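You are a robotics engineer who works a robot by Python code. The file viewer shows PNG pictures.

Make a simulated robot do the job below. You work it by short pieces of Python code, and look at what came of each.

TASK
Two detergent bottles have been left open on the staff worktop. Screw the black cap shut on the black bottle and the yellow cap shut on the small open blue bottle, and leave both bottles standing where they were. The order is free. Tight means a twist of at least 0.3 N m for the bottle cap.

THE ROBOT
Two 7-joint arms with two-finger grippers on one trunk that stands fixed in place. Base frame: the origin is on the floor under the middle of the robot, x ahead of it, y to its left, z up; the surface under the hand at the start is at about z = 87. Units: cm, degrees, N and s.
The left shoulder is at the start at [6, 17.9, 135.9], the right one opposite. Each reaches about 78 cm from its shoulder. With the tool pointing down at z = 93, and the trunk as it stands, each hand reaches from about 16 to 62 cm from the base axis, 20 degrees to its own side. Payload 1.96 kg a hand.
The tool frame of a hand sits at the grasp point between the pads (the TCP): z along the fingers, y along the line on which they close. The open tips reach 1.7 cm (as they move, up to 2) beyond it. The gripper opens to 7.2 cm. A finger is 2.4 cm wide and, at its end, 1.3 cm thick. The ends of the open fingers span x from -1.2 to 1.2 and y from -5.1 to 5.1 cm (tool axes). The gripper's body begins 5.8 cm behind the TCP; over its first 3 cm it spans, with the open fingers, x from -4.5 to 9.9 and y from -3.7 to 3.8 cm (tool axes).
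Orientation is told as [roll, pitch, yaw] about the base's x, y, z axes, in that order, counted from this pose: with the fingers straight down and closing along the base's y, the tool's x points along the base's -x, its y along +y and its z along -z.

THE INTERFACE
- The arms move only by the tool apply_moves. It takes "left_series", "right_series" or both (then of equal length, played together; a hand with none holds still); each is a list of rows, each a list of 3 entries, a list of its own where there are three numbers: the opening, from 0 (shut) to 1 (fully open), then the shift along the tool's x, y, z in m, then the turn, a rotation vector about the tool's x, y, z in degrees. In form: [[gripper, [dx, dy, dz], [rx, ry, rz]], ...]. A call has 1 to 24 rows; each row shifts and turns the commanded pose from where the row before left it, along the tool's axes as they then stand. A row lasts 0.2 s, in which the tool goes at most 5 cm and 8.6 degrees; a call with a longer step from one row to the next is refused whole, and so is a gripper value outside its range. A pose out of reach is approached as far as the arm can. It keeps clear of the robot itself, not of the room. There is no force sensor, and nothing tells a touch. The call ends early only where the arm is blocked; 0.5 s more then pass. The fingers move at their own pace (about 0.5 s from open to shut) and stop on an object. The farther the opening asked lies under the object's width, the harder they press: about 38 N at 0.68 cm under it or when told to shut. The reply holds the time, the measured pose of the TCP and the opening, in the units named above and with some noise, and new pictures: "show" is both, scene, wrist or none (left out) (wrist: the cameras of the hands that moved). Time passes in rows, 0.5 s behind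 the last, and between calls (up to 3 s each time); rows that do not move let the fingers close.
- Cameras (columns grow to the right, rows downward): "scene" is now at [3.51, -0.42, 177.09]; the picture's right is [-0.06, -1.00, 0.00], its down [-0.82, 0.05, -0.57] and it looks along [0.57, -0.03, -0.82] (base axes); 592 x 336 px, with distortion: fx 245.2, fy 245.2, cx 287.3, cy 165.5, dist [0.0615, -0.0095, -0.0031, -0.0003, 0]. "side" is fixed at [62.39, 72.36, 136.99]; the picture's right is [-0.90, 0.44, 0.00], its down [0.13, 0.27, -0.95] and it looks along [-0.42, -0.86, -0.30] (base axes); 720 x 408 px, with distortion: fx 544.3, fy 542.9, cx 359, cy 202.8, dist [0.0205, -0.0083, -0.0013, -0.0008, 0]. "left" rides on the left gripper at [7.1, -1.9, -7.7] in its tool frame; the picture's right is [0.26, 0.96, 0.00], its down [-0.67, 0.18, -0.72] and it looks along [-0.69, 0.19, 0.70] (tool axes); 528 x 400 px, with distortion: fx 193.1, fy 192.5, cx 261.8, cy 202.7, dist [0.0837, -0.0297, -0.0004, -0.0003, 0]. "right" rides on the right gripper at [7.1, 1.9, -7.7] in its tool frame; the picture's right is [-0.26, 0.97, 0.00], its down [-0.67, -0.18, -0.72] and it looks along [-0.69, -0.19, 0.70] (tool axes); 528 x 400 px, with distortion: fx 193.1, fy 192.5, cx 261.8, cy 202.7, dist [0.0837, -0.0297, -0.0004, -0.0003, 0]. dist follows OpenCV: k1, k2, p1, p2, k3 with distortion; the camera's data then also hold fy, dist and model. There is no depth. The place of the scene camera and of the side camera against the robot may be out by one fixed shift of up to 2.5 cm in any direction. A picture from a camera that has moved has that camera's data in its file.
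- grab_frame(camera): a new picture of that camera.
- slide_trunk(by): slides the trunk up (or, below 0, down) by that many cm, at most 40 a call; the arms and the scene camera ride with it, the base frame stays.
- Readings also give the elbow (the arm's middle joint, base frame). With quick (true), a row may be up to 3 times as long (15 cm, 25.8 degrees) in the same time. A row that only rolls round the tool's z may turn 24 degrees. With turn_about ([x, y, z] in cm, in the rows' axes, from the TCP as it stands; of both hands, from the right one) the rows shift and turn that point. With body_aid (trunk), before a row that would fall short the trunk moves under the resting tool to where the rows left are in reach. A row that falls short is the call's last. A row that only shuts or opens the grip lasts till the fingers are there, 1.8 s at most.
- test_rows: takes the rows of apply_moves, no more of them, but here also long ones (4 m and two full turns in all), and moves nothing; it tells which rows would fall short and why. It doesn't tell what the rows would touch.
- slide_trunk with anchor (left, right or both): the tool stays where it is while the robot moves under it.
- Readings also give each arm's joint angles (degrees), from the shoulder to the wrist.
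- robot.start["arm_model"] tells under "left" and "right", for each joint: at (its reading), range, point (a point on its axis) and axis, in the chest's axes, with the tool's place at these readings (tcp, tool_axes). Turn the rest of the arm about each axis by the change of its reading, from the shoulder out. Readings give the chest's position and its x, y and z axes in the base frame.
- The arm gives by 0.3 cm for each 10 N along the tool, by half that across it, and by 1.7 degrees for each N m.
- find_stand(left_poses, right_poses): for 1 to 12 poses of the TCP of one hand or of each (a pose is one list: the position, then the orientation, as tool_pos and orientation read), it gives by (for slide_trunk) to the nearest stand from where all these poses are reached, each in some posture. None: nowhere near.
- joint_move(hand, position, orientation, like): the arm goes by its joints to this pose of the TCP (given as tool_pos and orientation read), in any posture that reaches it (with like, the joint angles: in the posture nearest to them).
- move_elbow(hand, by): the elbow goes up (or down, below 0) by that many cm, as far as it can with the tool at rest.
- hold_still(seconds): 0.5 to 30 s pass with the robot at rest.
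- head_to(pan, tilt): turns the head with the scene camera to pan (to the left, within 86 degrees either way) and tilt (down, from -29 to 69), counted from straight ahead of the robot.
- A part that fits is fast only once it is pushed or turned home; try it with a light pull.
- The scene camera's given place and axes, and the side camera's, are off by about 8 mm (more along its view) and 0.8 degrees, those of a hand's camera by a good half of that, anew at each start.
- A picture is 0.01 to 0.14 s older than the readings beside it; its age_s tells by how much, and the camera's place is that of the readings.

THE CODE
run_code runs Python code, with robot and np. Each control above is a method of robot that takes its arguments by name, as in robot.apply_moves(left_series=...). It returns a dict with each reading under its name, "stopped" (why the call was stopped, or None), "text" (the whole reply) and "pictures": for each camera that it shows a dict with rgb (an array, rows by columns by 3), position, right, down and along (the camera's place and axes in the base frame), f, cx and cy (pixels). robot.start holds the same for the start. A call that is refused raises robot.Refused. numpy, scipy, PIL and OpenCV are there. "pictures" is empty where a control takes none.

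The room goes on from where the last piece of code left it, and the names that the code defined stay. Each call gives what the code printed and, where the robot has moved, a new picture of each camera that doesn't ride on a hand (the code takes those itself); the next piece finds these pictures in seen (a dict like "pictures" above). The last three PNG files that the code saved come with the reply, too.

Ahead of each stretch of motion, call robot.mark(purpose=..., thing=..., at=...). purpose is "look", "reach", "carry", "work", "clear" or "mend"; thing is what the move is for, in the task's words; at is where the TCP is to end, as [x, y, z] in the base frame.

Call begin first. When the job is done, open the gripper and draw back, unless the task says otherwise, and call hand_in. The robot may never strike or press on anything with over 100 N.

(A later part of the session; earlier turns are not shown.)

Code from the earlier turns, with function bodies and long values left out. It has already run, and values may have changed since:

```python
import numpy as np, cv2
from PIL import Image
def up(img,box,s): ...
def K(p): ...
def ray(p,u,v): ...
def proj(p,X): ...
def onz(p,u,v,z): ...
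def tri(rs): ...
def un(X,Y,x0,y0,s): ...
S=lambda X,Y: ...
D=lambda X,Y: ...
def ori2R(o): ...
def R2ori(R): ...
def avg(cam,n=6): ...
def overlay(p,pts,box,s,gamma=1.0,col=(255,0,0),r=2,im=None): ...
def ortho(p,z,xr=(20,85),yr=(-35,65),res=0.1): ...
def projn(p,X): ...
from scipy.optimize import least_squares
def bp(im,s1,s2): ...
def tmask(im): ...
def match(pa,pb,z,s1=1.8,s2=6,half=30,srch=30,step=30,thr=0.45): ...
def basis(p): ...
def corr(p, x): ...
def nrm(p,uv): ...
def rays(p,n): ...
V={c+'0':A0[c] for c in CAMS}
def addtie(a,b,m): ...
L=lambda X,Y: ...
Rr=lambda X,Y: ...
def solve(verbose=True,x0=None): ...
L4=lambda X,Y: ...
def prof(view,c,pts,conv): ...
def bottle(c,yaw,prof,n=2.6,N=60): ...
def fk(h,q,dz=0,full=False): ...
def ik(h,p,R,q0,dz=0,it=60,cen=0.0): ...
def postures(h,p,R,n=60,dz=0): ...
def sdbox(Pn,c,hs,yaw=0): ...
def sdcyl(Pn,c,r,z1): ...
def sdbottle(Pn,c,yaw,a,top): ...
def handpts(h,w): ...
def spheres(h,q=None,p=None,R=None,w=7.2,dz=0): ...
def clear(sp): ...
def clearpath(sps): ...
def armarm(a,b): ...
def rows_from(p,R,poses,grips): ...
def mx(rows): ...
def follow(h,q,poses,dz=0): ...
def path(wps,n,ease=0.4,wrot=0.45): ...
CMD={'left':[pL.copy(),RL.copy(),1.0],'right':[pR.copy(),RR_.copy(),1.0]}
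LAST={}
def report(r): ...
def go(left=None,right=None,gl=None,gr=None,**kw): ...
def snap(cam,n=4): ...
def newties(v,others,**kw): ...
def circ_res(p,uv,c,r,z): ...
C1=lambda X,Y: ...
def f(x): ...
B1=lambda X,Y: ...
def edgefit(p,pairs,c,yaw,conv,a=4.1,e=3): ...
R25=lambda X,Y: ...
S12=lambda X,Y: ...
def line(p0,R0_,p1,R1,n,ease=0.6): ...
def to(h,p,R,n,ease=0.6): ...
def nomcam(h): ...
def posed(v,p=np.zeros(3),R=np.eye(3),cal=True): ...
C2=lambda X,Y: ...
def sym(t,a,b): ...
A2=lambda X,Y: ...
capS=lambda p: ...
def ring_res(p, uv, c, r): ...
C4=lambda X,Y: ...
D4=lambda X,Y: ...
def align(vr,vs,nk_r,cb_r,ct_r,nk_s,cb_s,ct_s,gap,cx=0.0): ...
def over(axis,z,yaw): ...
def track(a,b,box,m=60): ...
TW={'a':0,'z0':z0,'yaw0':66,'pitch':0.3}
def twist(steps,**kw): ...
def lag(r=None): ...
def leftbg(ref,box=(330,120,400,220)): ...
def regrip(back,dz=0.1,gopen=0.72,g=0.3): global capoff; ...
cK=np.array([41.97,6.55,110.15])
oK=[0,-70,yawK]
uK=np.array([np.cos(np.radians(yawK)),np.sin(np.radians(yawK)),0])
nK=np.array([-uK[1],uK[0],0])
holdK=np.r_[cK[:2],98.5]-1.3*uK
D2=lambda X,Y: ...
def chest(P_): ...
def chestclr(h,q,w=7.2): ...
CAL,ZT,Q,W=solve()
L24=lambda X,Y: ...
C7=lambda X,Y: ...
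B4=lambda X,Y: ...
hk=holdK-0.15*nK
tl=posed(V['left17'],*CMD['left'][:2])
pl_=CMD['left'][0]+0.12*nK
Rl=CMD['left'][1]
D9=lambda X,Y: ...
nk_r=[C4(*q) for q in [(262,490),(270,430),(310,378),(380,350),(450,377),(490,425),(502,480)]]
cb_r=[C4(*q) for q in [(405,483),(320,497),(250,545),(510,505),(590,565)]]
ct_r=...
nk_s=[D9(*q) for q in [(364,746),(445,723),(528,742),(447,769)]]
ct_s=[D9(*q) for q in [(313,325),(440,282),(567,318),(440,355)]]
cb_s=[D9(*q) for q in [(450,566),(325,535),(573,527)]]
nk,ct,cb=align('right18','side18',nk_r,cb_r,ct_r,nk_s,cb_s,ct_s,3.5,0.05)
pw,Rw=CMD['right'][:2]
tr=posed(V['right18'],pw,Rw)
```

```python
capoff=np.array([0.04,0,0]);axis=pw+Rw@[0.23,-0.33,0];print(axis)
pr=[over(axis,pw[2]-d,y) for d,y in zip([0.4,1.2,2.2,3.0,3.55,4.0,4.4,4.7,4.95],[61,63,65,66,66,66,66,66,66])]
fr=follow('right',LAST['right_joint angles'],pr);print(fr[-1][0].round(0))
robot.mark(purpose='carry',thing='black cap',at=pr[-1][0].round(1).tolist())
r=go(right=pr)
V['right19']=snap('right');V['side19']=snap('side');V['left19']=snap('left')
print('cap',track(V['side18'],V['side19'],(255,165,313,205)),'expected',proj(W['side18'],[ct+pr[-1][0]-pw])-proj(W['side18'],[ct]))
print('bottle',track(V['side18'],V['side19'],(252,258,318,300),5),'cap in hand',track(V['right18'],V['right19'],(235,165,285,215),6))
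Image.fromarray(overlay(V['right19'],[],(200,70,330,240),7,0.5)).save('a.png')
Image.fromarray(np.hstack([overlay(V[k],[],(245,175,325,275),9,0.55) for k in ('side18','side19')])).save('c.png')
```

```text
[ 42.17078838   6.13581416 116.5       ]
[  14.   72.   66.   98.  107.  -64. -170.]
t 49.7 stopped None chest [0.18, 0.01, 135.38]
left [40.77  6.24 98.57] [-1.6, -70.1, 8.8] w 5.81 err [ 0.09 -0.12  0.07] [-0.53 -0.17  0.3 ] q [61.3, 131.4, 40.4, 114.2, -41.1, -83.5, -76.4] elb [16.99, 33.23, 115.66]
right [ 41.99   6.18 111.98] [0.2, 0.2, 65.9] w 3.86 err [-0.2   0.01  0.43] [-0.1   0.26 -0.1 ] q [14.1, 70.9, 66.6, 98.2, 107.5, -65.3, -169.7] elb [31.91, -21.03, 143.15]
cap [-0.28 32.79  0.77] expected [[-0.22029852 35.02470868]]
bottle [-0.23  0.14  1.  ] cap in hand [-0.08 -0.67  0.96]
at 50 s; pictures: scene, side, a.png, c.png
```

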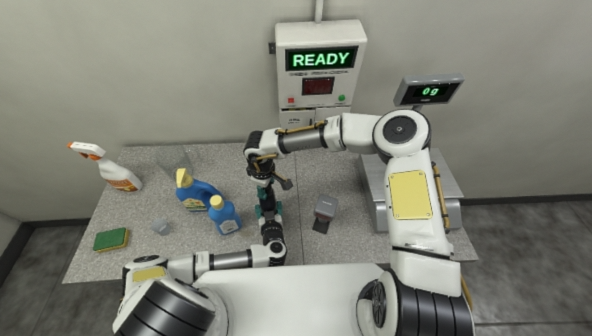

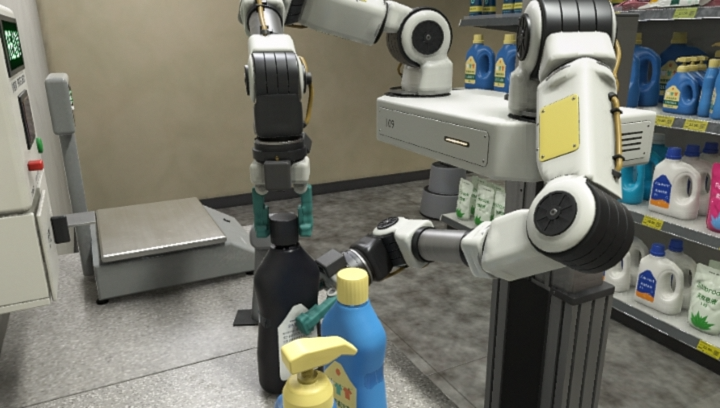

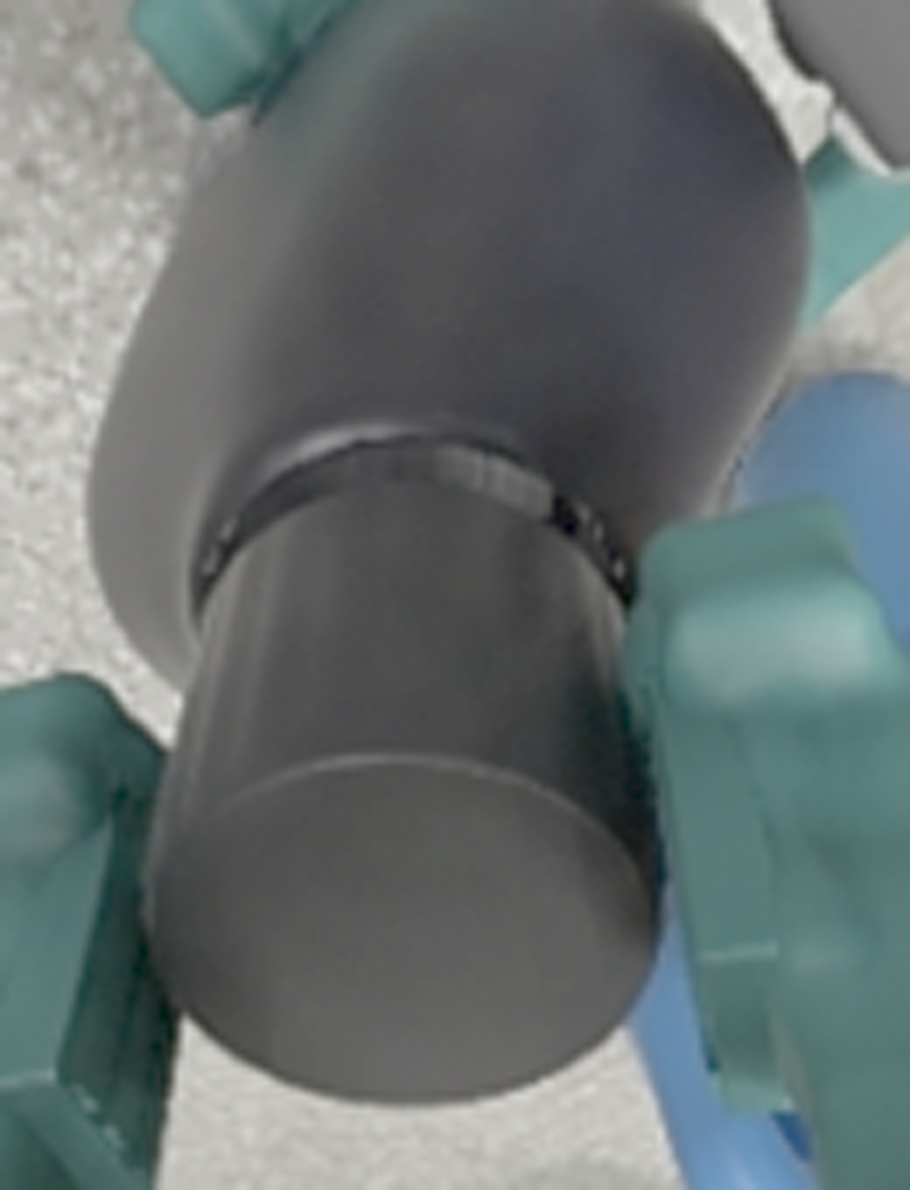

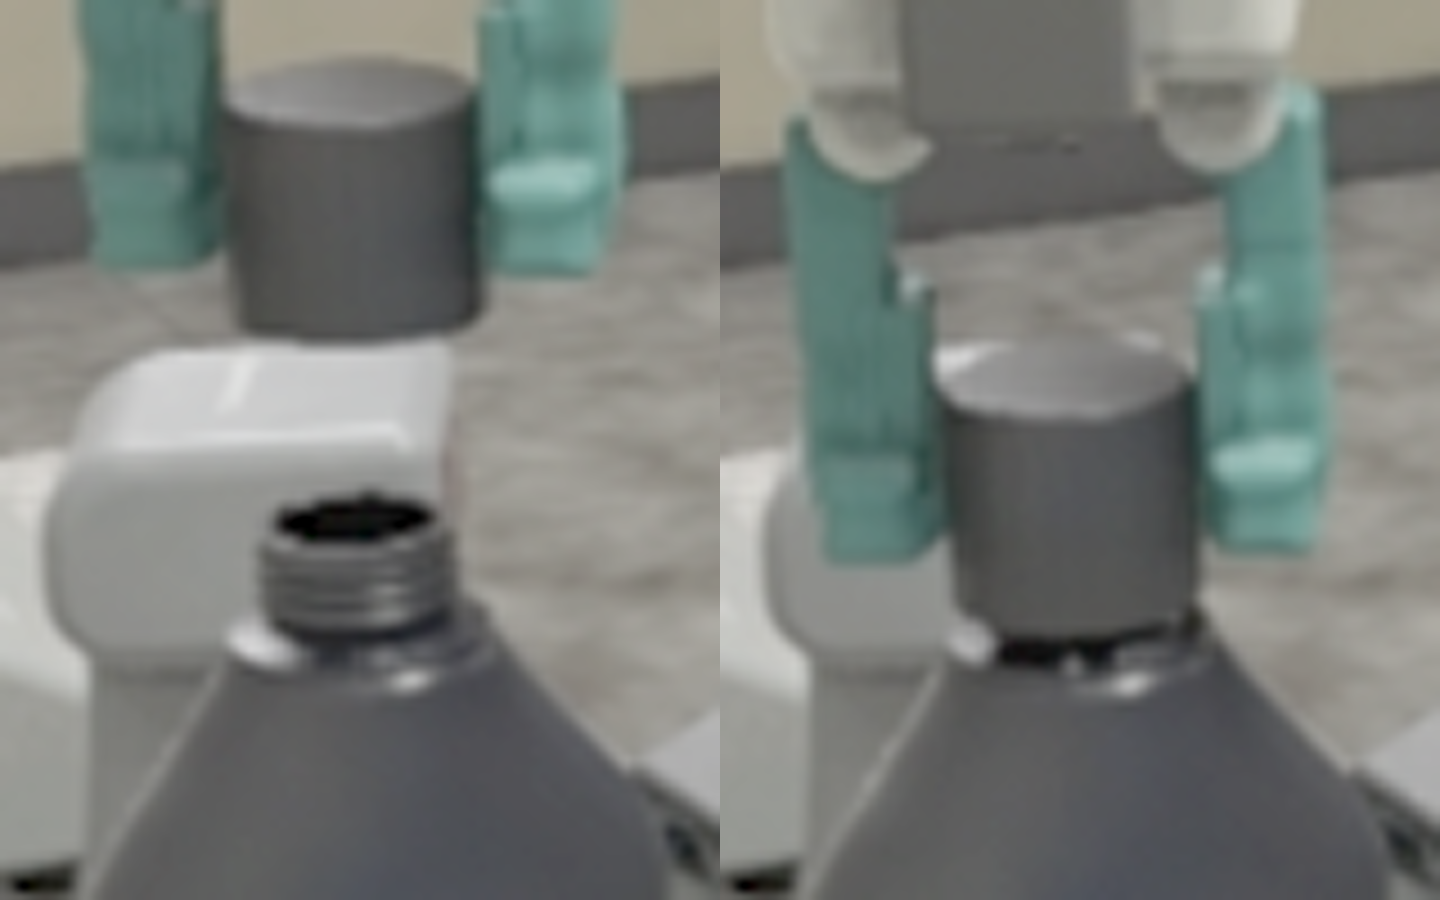

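```python
TW.update(a=0,z0=CMD['right'][0][2],yaw0=66,pitch=0.12)
tw=[over(axis,TW['z0']-0.12*a/360,66-a) for a in np.arange(1,18)*20.3]
fr=follow('right',LAST['right_joint angles'],tw);print(fr[-1][0].round(0),clearpath([spheres('right',q,w=3.8) for q,e in fr]))
aa=min(armarm(spheres('left',LAST['left_joint angles'],w=5.8),spheres('right',q,w=3.8)) for q,e in fr);print(aa)
tx=robot.test_rows(right_series=rows_from(*CMD['right'][:2],tw,[0.3]*17))['text'];print(tx);assert aa>1.5 and 'every' in tx
robot.mark(purpose='work',thing='black cap',at=[42.2,6.1,111.5])
r=twist([10,18]+[22.5]*9+[19.5])
BOXL=(20,20,190,125)
print('lag',round(lag(),2),'left bg',leftbg(V['left19'],BOXL))
V['side20']=snap('side');V['right20']=snap('right')
Image.fromarray(np.hstack([overlay(V[k],[],(200,70,330,240),6,0.5) for k in ('right19','right20')])).save('a.png')
Image.fromarray(np.hstack([overlay(V[k],[],(245,175,325,275),9,0.55) for k in ('side19','side20')])).save('c.png')
```

```text
[-19.  46.  18.  98. 159. -40. 147.] {'table': (22.8, 16), 'blue': (9.1, 5), 'black': (0.2, 9), 'pump': (17.3, 6), 'scanner': (12.9, 4), 'cup': (36.7, 6)}
5.226802004115691
every row is in reach
t 52.6 stopped None chest [0.25, 0.19, 135.41]
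left [40.72  6.21 98.58] [-1.2, -70.3, 8.1] w 5.81 err [ 0.04 -0.15  0.08] [-0.36 -0.35 -0.03] q [61.2, 131.4, 40.2, 114.3, -41.4, -83.7, -76.5] elb [16.99, 33.23, 115.66]
right [ 42.06   6.24 111.72] [-0.5, 0.2, 176.3] w 3.86 err [-0.07  0.1   0.25] [ 0.49 -0.23  0.3 ] q [-6.2, 49.0, 34.6, 98.8, 142.2, -43.8, 63.2] elb [27.75, -13.31, 150.96]
turned 250.0
lag 0.3 left bg [ 1.3  -0.16  1.  ]
at 53 s; pictures: scene, side, a.png, c.png
```

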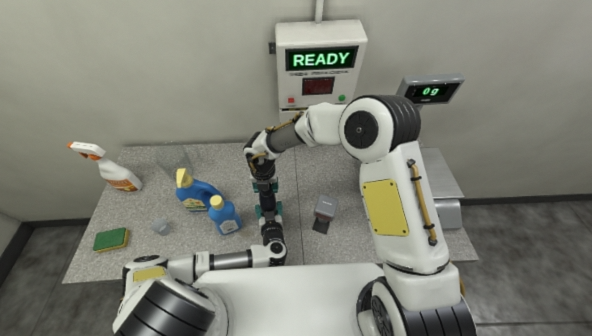

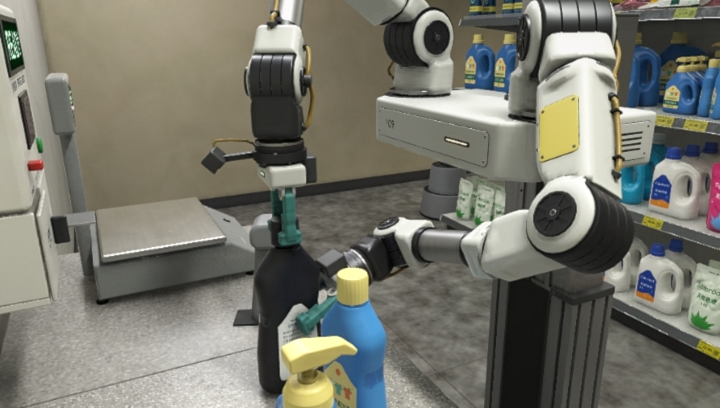

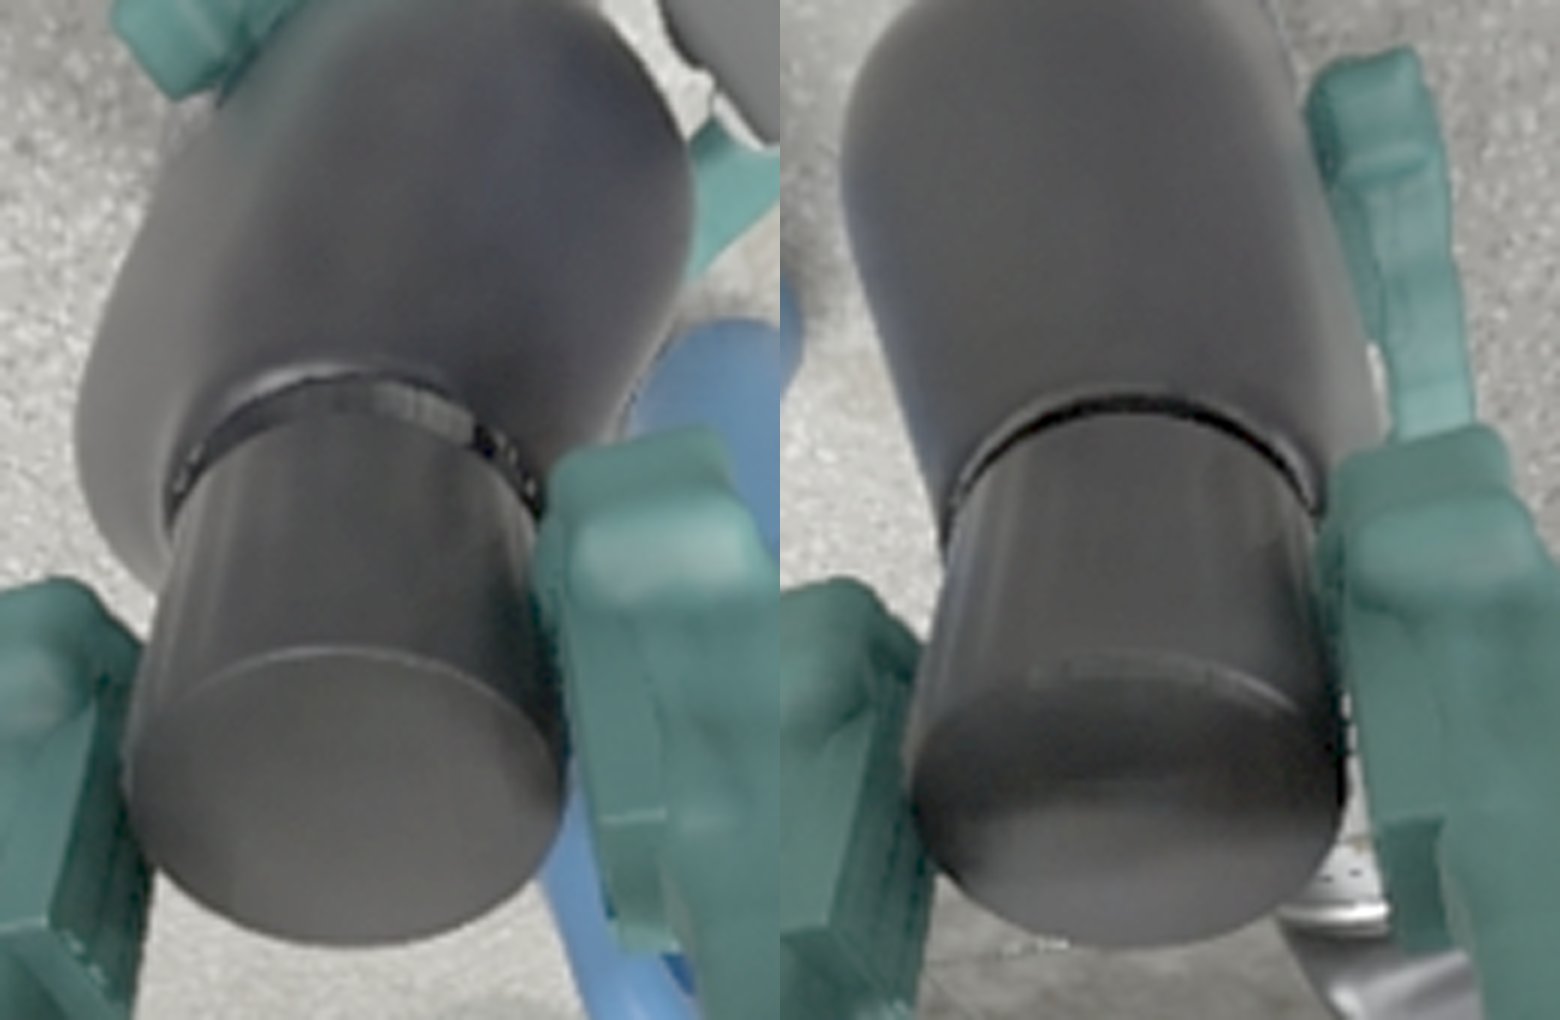

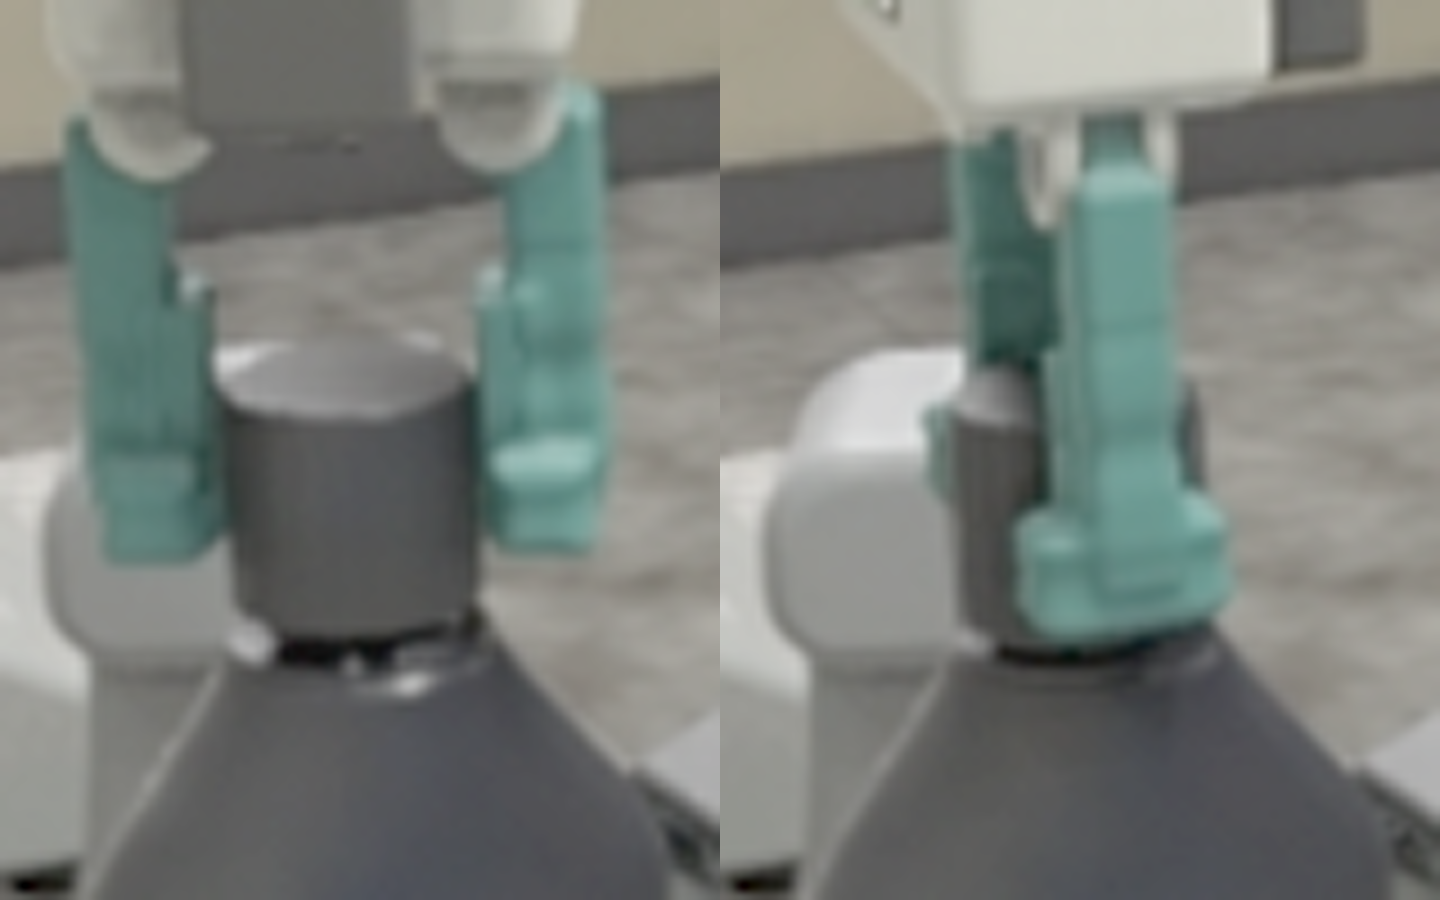

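```python
TW['z0']=TW['z0']-0.12*250/360+0.3*250/360;TW['pitch']=0.3
for i in range(5):
    room=168-LAST['right_joint angles'][6]
    if room<8: break
    st_=min(28,room)
    r=twist([st_/2]*2);print('  lag',round(lag(),2),'left bg',leftbg(V['left19'],BOXL))
    if lag()>0.6 or r['stopped']: break
V['side21']=snap('side');V['right21']=snap('right')
Image.fromarray(np.hstack([overlay(V[k],[],(200,70,330,240),6,0.5) for k in ('right20','right21')])).save('a.png')
Image.fromarray(np.hstack([overlay(V[k],[],(245,175,325,275),9,0.55) for k in ('side19','side21')])).save('c.png')
```

```text
t 53.4 stopped None chest [0.27, 0.15, 135.37]
left [40.73  6.22 98.58] [-1.2, -70.3, 8.2] w 5.81 err [ 0.05 -0.14  0.08] [-0.36 -0.35  0.07] q [61.2, 131.3, 40.2, 114.5, -41.2, -83.7, -76.5] elb [16.99, 33.23, 115.66]
right [ 42.06   6.21 111.68] [-0.4, 0.2, 148.1] w 3.86 err [-0.08  0.05  0.24] [ 0.23 -0.38  0.1 ] q [-7.0, 48.5, 33.6, 98.9, 143.0, -43.5, 91.1] elb [27.57, -13.22, 151.27]
turned 278.0
  lag 0.1 left bg [0.69 0.16 1.  ]
t 54.3 stopped None chest [0.18, 0.03, 135.46]
left [40.76  6.2  98.58] [-0.7, -70.0, 7.9] w 5.81 err [ 0.08 -0.16  0.08] [-0.24 -0.03  0.24] q [62.0, 131.8, 40.2, 114.5, -41.6, -83.2, -77.2] elb [16.51, 33.0, 115.28]
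right [ 42.2    6.27 111.55] [-0.3, -0.1, 120.2] w 3.86 err [0.05 0.1  0.13] [ 0.24 -0.21  0.2 ] q [-7.4, 48.5, 33.1, 98.7, 143.6, -43.5, 118.4] elb [27.57, -13.22, 151.27]
turned 306.0
  lag 0.2 left bg [1.36 0.77 1.  ]
t 55.2 stopped None chest [0.39, 0.09, 135.49]
left [40.73  6.25 98.57] [-1.3, -70.3, 8.5] w 5.81 err [ 0.05 -0.11  0.07] [-0.4  -0.36  0.28] q [62.0, 131.8, 40.0, 114.2, -41.8, -83.1, -76.8] elb [16.83, 33.07, 115.82]
right [ 41.95   6.22 111.58] [-0.1, -0.1, 92.2] w 3.86 err [-0.22  0.04  0.18] [ 0.1 -0.1  0.2] q [-9.9, 47.7, 30.0, 98.7, 146.7, -42.5, 144.7] elb [27.08, -12.52, 151.62]
turned 334.0
  lag 0.2 left bg [ 1.22 -0.22  1.  ]
t 56.0 stopped None chest [0.4, 0.08, 135.49]
left [40.76  6.23 98.58] [-1.0, -70.3, 8.0] w 5.81 err [ 0.08 -0.13  0.08] [-0.3  -0.34  0.06] q [62.0, 131.8, 40.1, 114.3, -41.6, -83.0, -77.0] elb [16.83, 33.07, 115.82]
right [ 41.97   6.19 111.55] [0.2, -0.1, 68.5] w 3.86 err [-0.22  0.02  0.17] [ 0.17  0.15 -0.2 ] q [-13.3, 46.4, 25.5, 98.5, 152.1, -41.4, 164.4] elb [26.84, -11.48, 151.97]
turned 357.3
  lag -0.2 left bg [1.69 0.86 1.  ]
at 56 s; pictures: scene, side, a.png, c.png
```

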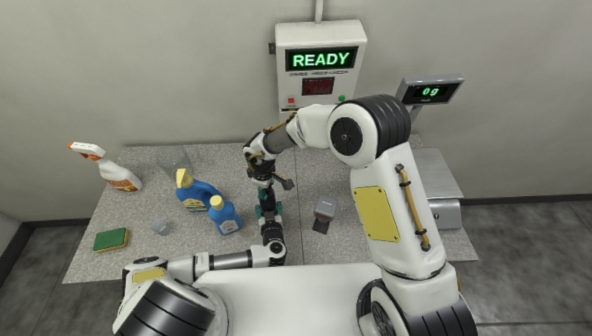

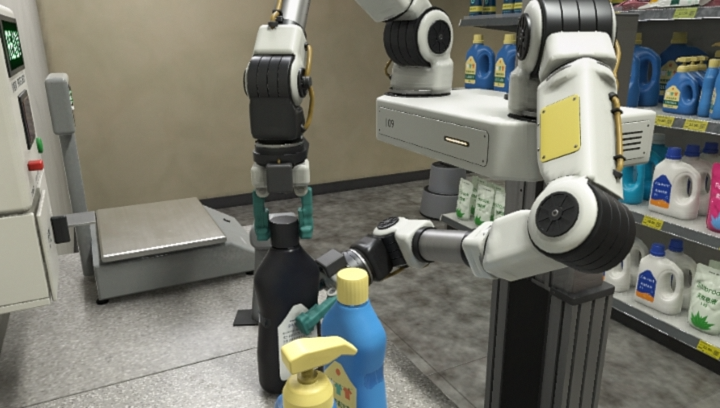

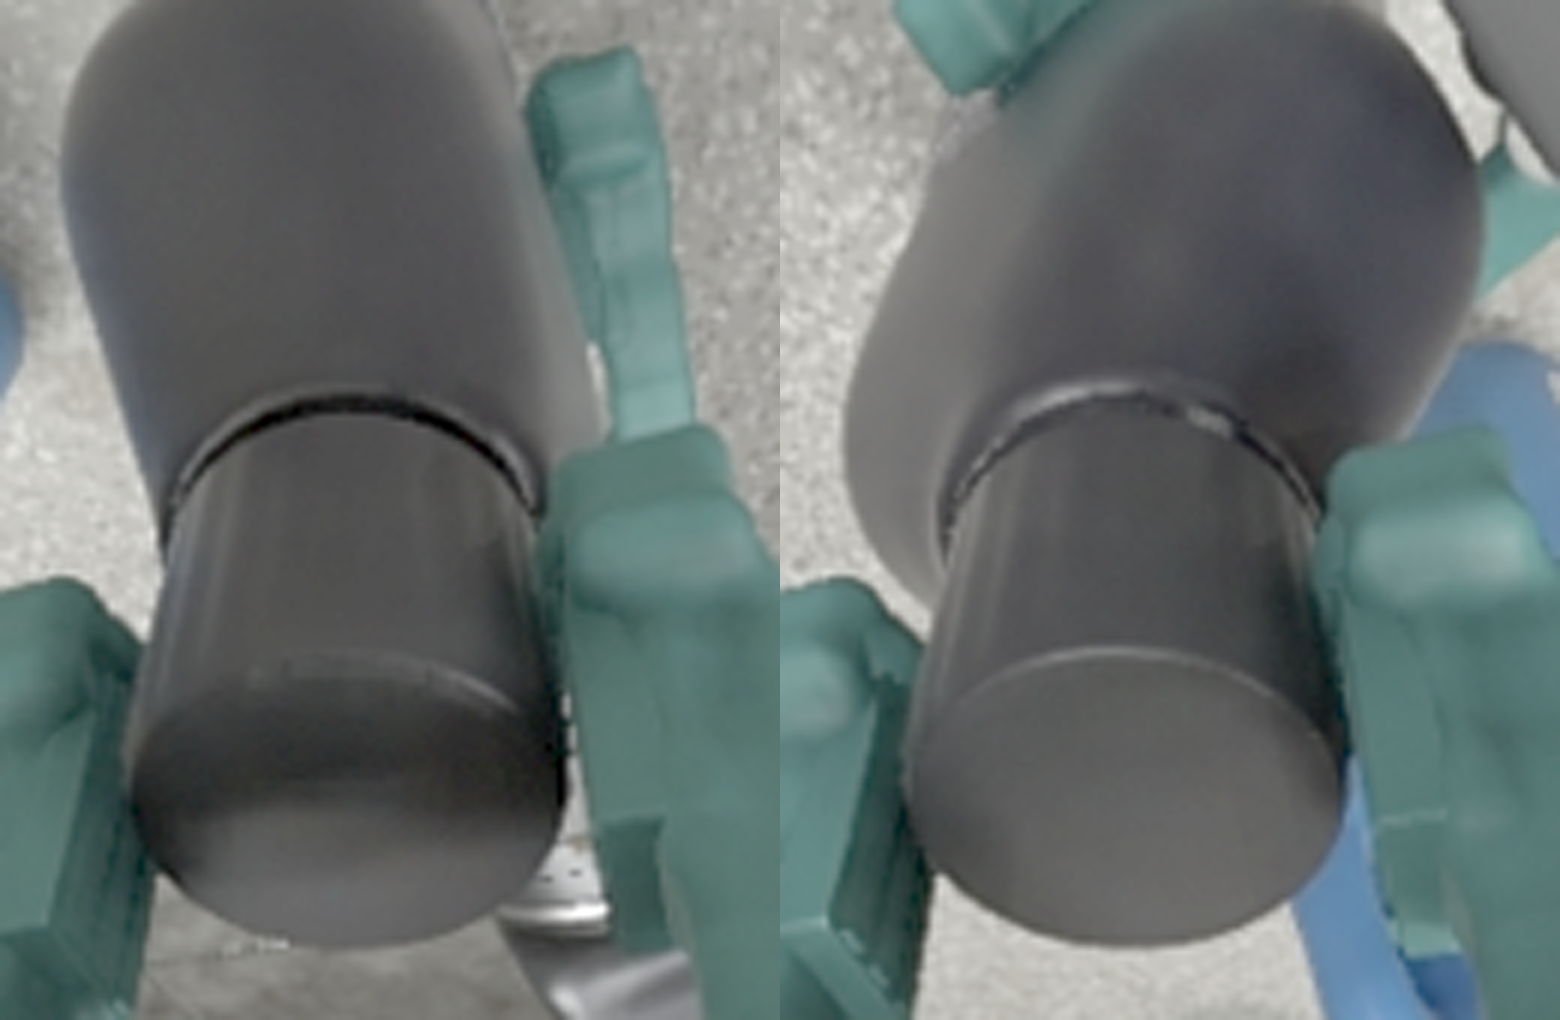

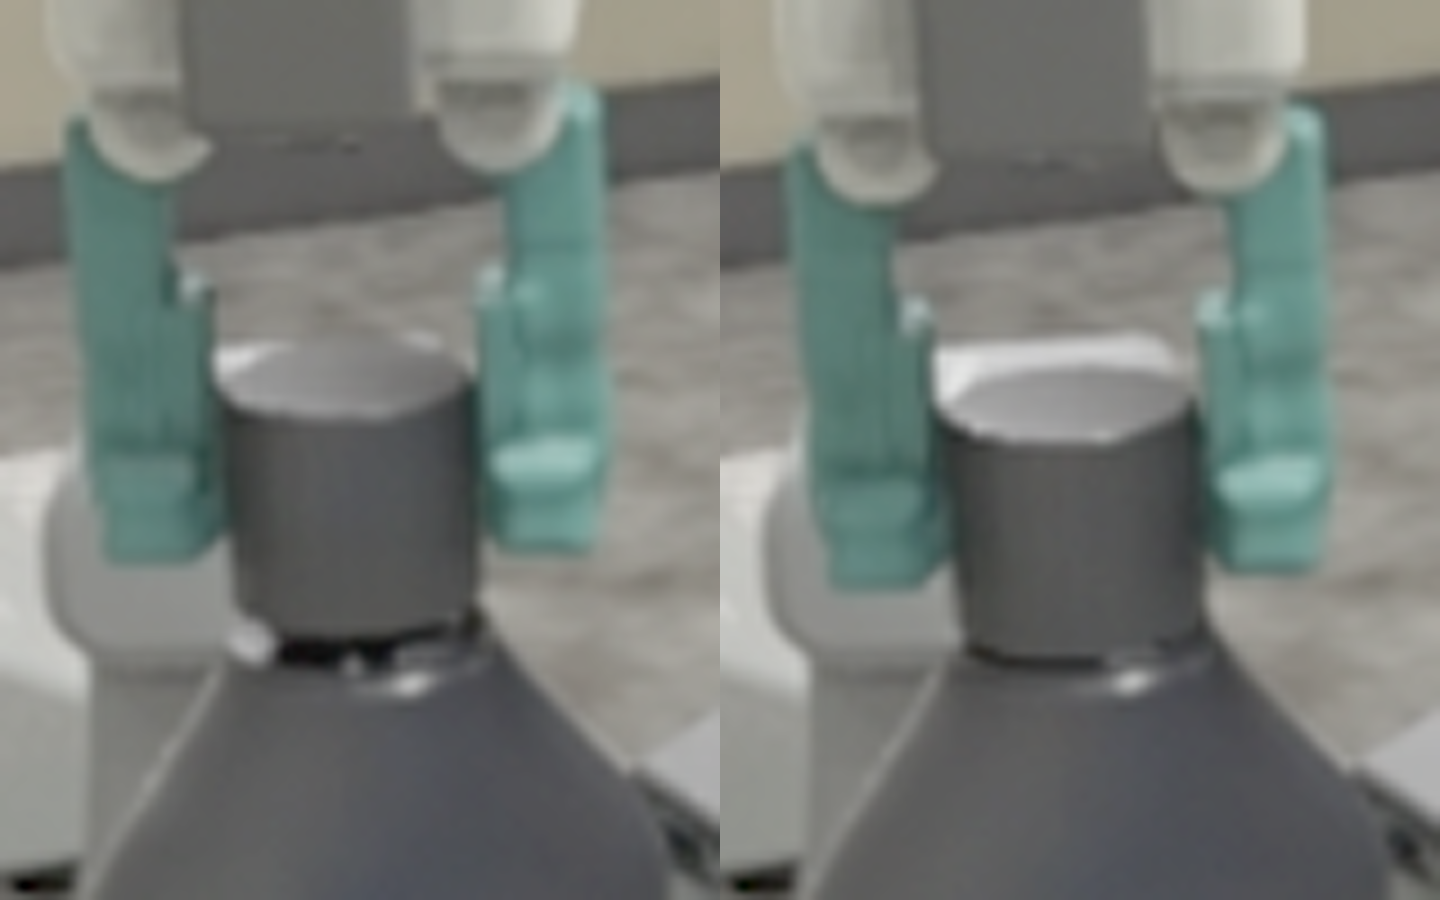

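```python
robot.mark(purpose='work',thing='black cap',at=[42.2,6.1,111.4])
r=regrip(150,dz=0.12,gopen=0.75);TW['pitch']=0.4
V['left22']=snap('left')
for i in range(8):
    room=168-LAST['right_joint angles'][6]
    if room<8: break
    st_=min(24,room)
    r=twist([st_/2]*2);print('  lag',round(lag(),2),'left bg',leftbg(V['left22'],BOXL))
    if lag()>0.55 or r['stopped']: break
V['side23']=snap('side');V['right23']=snap('right')
Image.fromarray(np.hstack([overlay(V[k],[],(200,70,330,240),6,0.5) for k in ('right21','right23')])).save('a.png')
Image.fromarray(np.hstack([overlay(V[k],[],(245,175,325,275),9,0.55) for k in ('side21','side23')])).save('c.png')
```

```text
t 59.6 stopped None chest [0.41, 0.09, 135.49]
left [40.77  6.27 98.6 ] [-0.3, -70.1, 7.3] w 5.81 err [ 0.09 -0.09  0.1 ] [-0.09 -0.11  0.02] q [62.0, 131.8, 40.1, 114.3, -41.5, -83.2, -77.3] elb [16.83, 33.07, 115.82]
right [ 42.04   6.26 111.38] [0.2, -0.3, -141.3] w 3.86 err [-0.13  0.12 -0.12] [-0.34  0.11  0.  ] q [6.2, 59.8, 52.7, 98.2, 121.6, -54.1, 32.3] elb [30.37, -17.49, 147.41]
t 61.1 stopped None chest [0.29, 0.04, 135.55]
left [40.75  6.26 98.61] [0.4, -70.4, 6.7] w 5.81 err [ 0.07 -0.1   0.11] [ 0.18 -0.38  0.08] q [61.9, 131.8, 40.0, 114.2, -41.9, -83.5, -77.3] elb [16.52, 32.91, 115.55]
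right [ 41.93   6.1  111.44] [-0.1, 0.1, -165.2] w 3.86 err [-0.24 -0.04 -0.03] [ 0.12 -0.07  0.1 ] q [4.4, 57.2, 49.6, 98.9, 125.0, -51.3, 54.7] elb [29.9, -17.14, 148.35]
turned 24.0
  lag 0.1 left bg [ 1.05 -0.29  1.  ]
t 61.8 stopped None chest [0.29, 0.05, 135.56]
left [40.76  6.24 98.63] [0.3, -70.5, 6.5] w 5.81 err [ 0.08 -0.12  0.13] [ 0.16 -0.48 -0.22] q [61.8, 131.8, 40.0, 114.3, -41.8, -83.4, -77.3] elb [16.38, 32.51, 115.51]
right [ 41.94   6.13 111.43] [-0.3, 0.0, 170.7] w 3.86 err [-0.23 -0.01 -0.01] [ 0.3  -0.05 -0.  ] q [2.0, 55.0, 46.0, 98.9, 129.0, -49.2, 76.8] elb [29.25, -16.4, 149.06]
turned 48.0
  lag -0.0 left bg [-0.05 -0.76  1.  ]
t 62.7 stopped None chest [0.28, 0.05, 135.56]
left [40.75  6.24 98.61] [1.3, -70.4, 5.5] w 5.81 err [ 0.07 -0.12  0.11] [ 0.48 -0.35 -0.28] q [61.8, 131.7, 40.0, 114.3, -41.8, -83.3, -77.6] elb [16.75, 32.87, 115.64]
right [ 41.95   6.1  111.39] [-0.4, -0.1, 146.9] w 3.86 err [-0.22 -0.04 -0.03] [ 0.39 -0.14  0.2 ] q [-0.6, 52.9, 42.2, 99.1, 133.2, -46.7, 98.2] elb [29.0, -15.36, 149.99]
turned 72.0
  lag 0.2 left bg [2.47 0.66 1.  ]
t 63.6 stopped None chest [0.29, 0.04, 135.56]
left [40.74  6.22 98.62] [0.7, -70.3, 5.4] w 5.81 err [ 0.06 -0.14  0.12] [ 0.27 -0.27 -0.94] q [61.9, 131.1, 39.8, 114.6, -41.7, -82.7, -77.3] elb [16.72, 33.44, 115.7]
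right [ 41.99   6.1  111.27] [0.0, -0.1, 123.4] w 3.78 err [-0.18 -0.04 -0.12] [0.08 0.05 0.7 ] q [-3.8, 51.2, 38.1, 98.6, 137.8, -45.5, 119.0] elb [28.61, -14.34, 150.03]
turned 96.0
  lag 0.7 left bg [4.12 1.11 0.99]
at 64 s; pictures: scene, side, a.png, c.png
```

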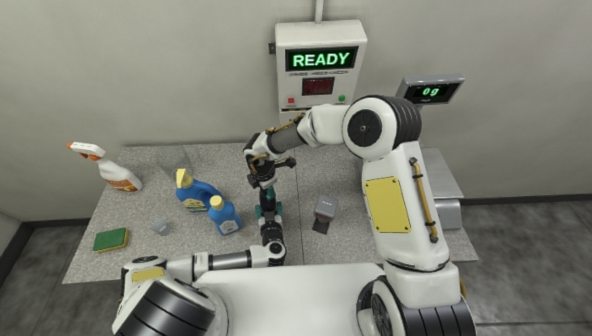

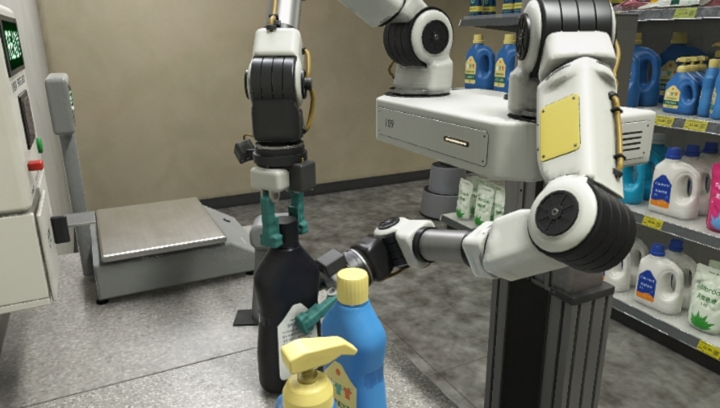

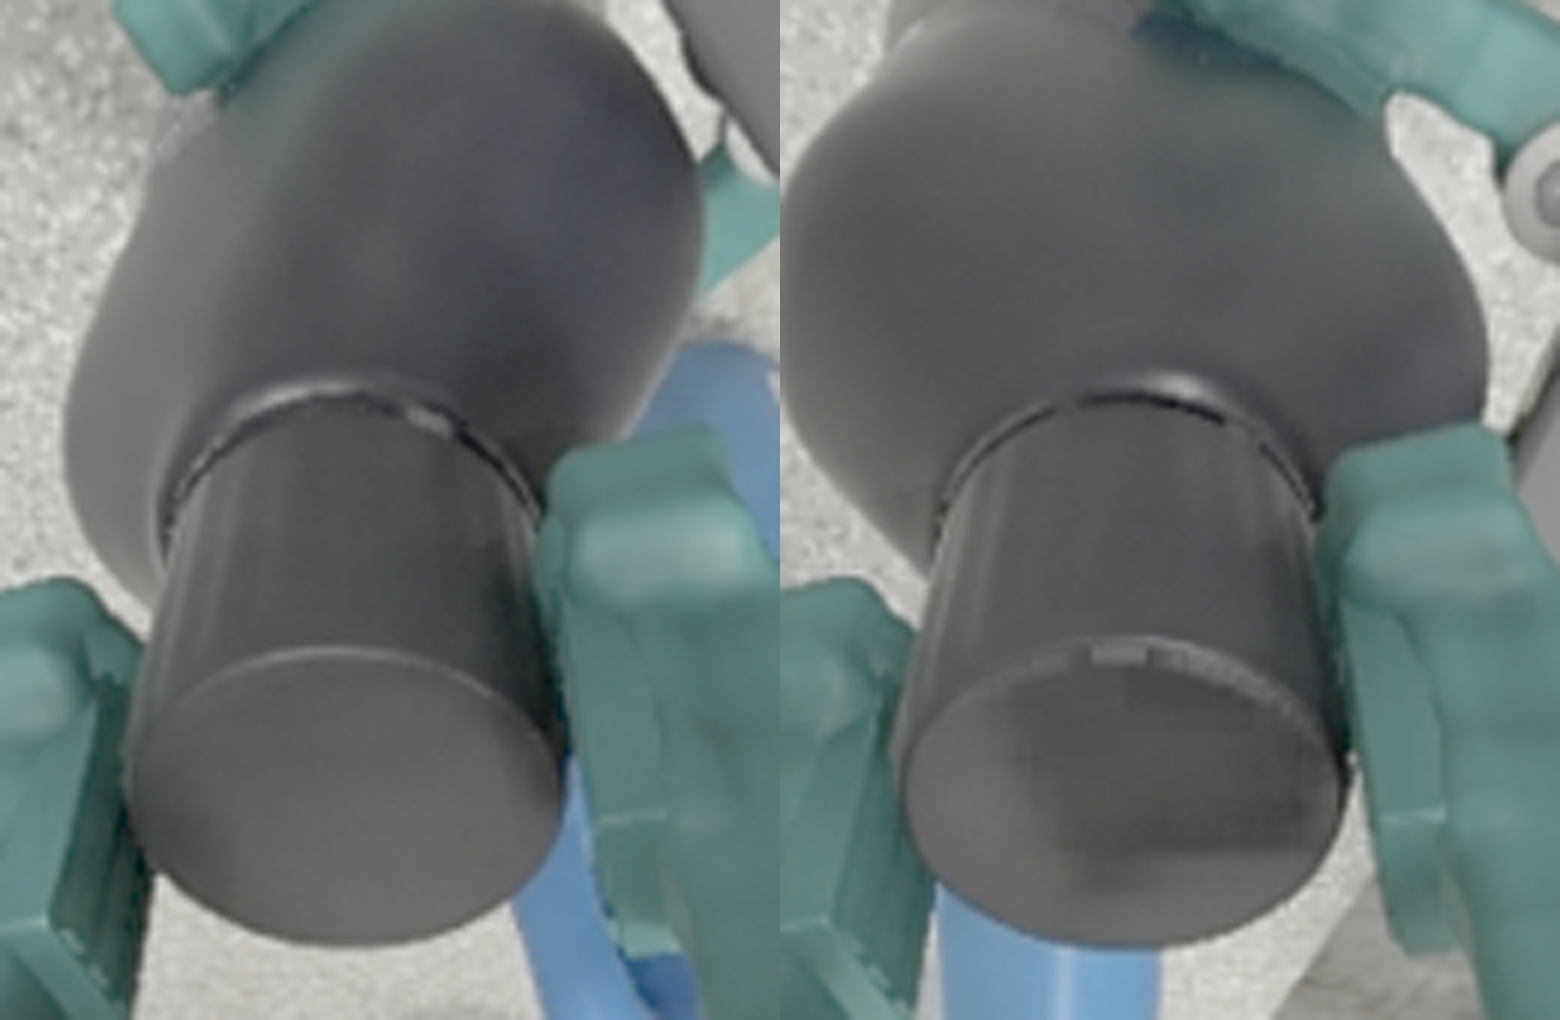

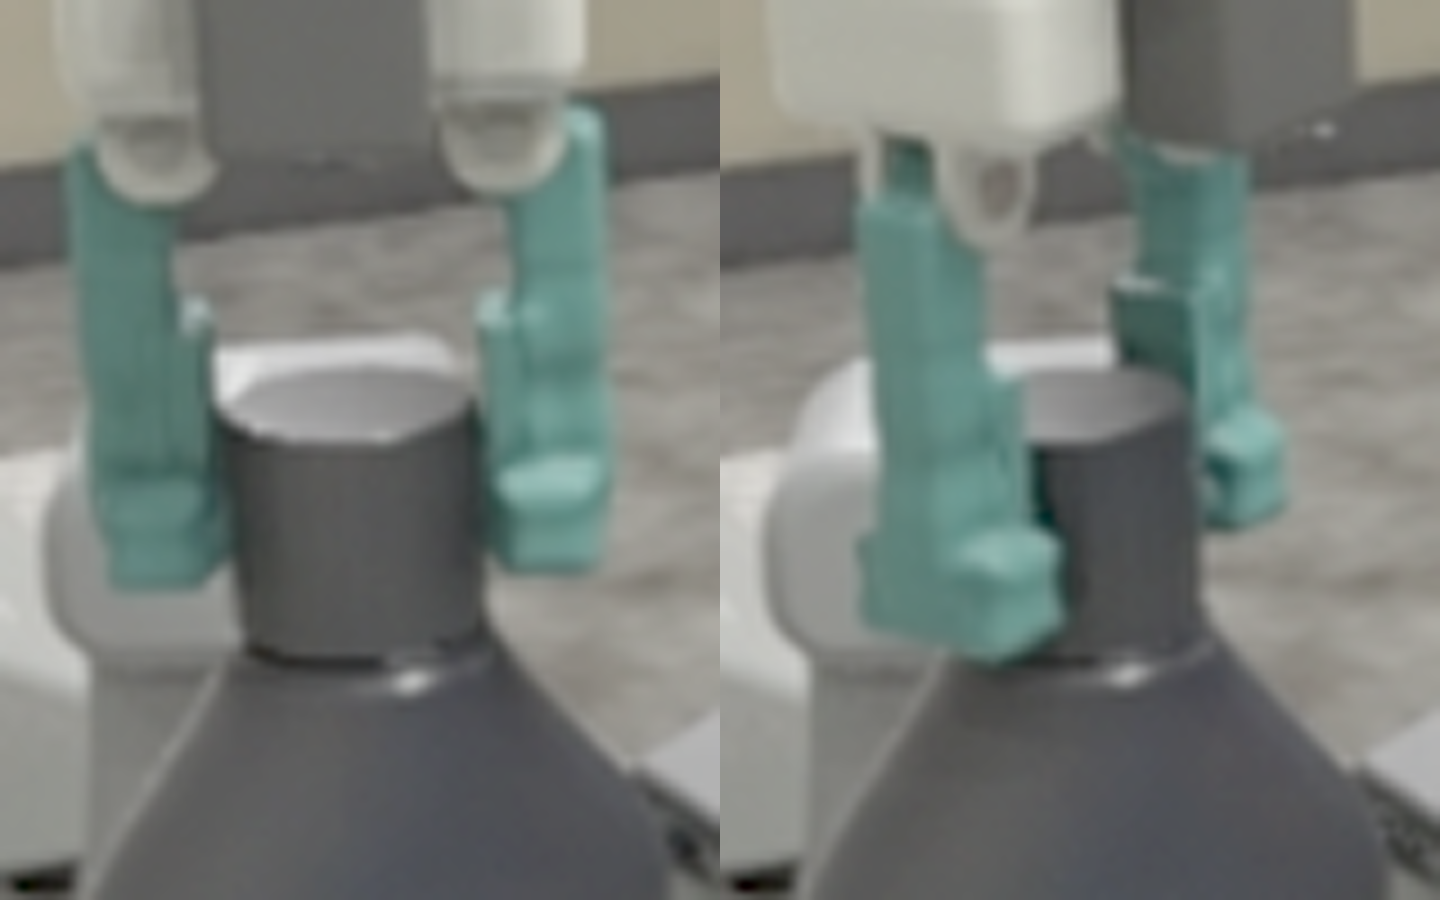

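```python
r=twist([4,4]);print('  lag',round(lag(),2),'left bg',leftbg(V['left22'],BOXL))
V['side24']=snap('side');V['right24']=snap('right');V['left24']=snap('left')
Image.fromarray(np.hstack([overlay(V[k],[],(200,70,330,240),6,0.5) for k in ('right23','right24')])).save('a.png')
Image.fromarray(np.hstack([overlay(V[k],[],(120,0,420,300),2.6,0.6) for k in ('left22','left24')])).save('c.png')
```

```text
t 64.5 stopped None chest [0.24, 0.06, 135.34]
left [40.71  6.24 98.6 ] [1.0, -70.4, 4.8] w 5.71 err [ 0.03 -0.12  0.1 ] [ 0.38 -0.36 -1.26] q [61.9, 130.9, 39.7, 115.0, -41.7, -82.8, -77.5] elb [16.94, 33.3, 115.67]
right [ 41.99   6.06 111.29] [-0.2, -0.3, 115.8] w 3.78 err [-0.18 -0.08 -0.09] [ 0.36 -0.05  1.1 ] q [-5.7, 49.5, 35.3, 98.9, 141.2, -44.1, 124.4] elb [27.85, -13.71, 150.76]
turned 104.0
  lag 1.1 left bg [4.84 1.25 0.99]
at 64 s; pictures: scene, side, a.png, c.png
```

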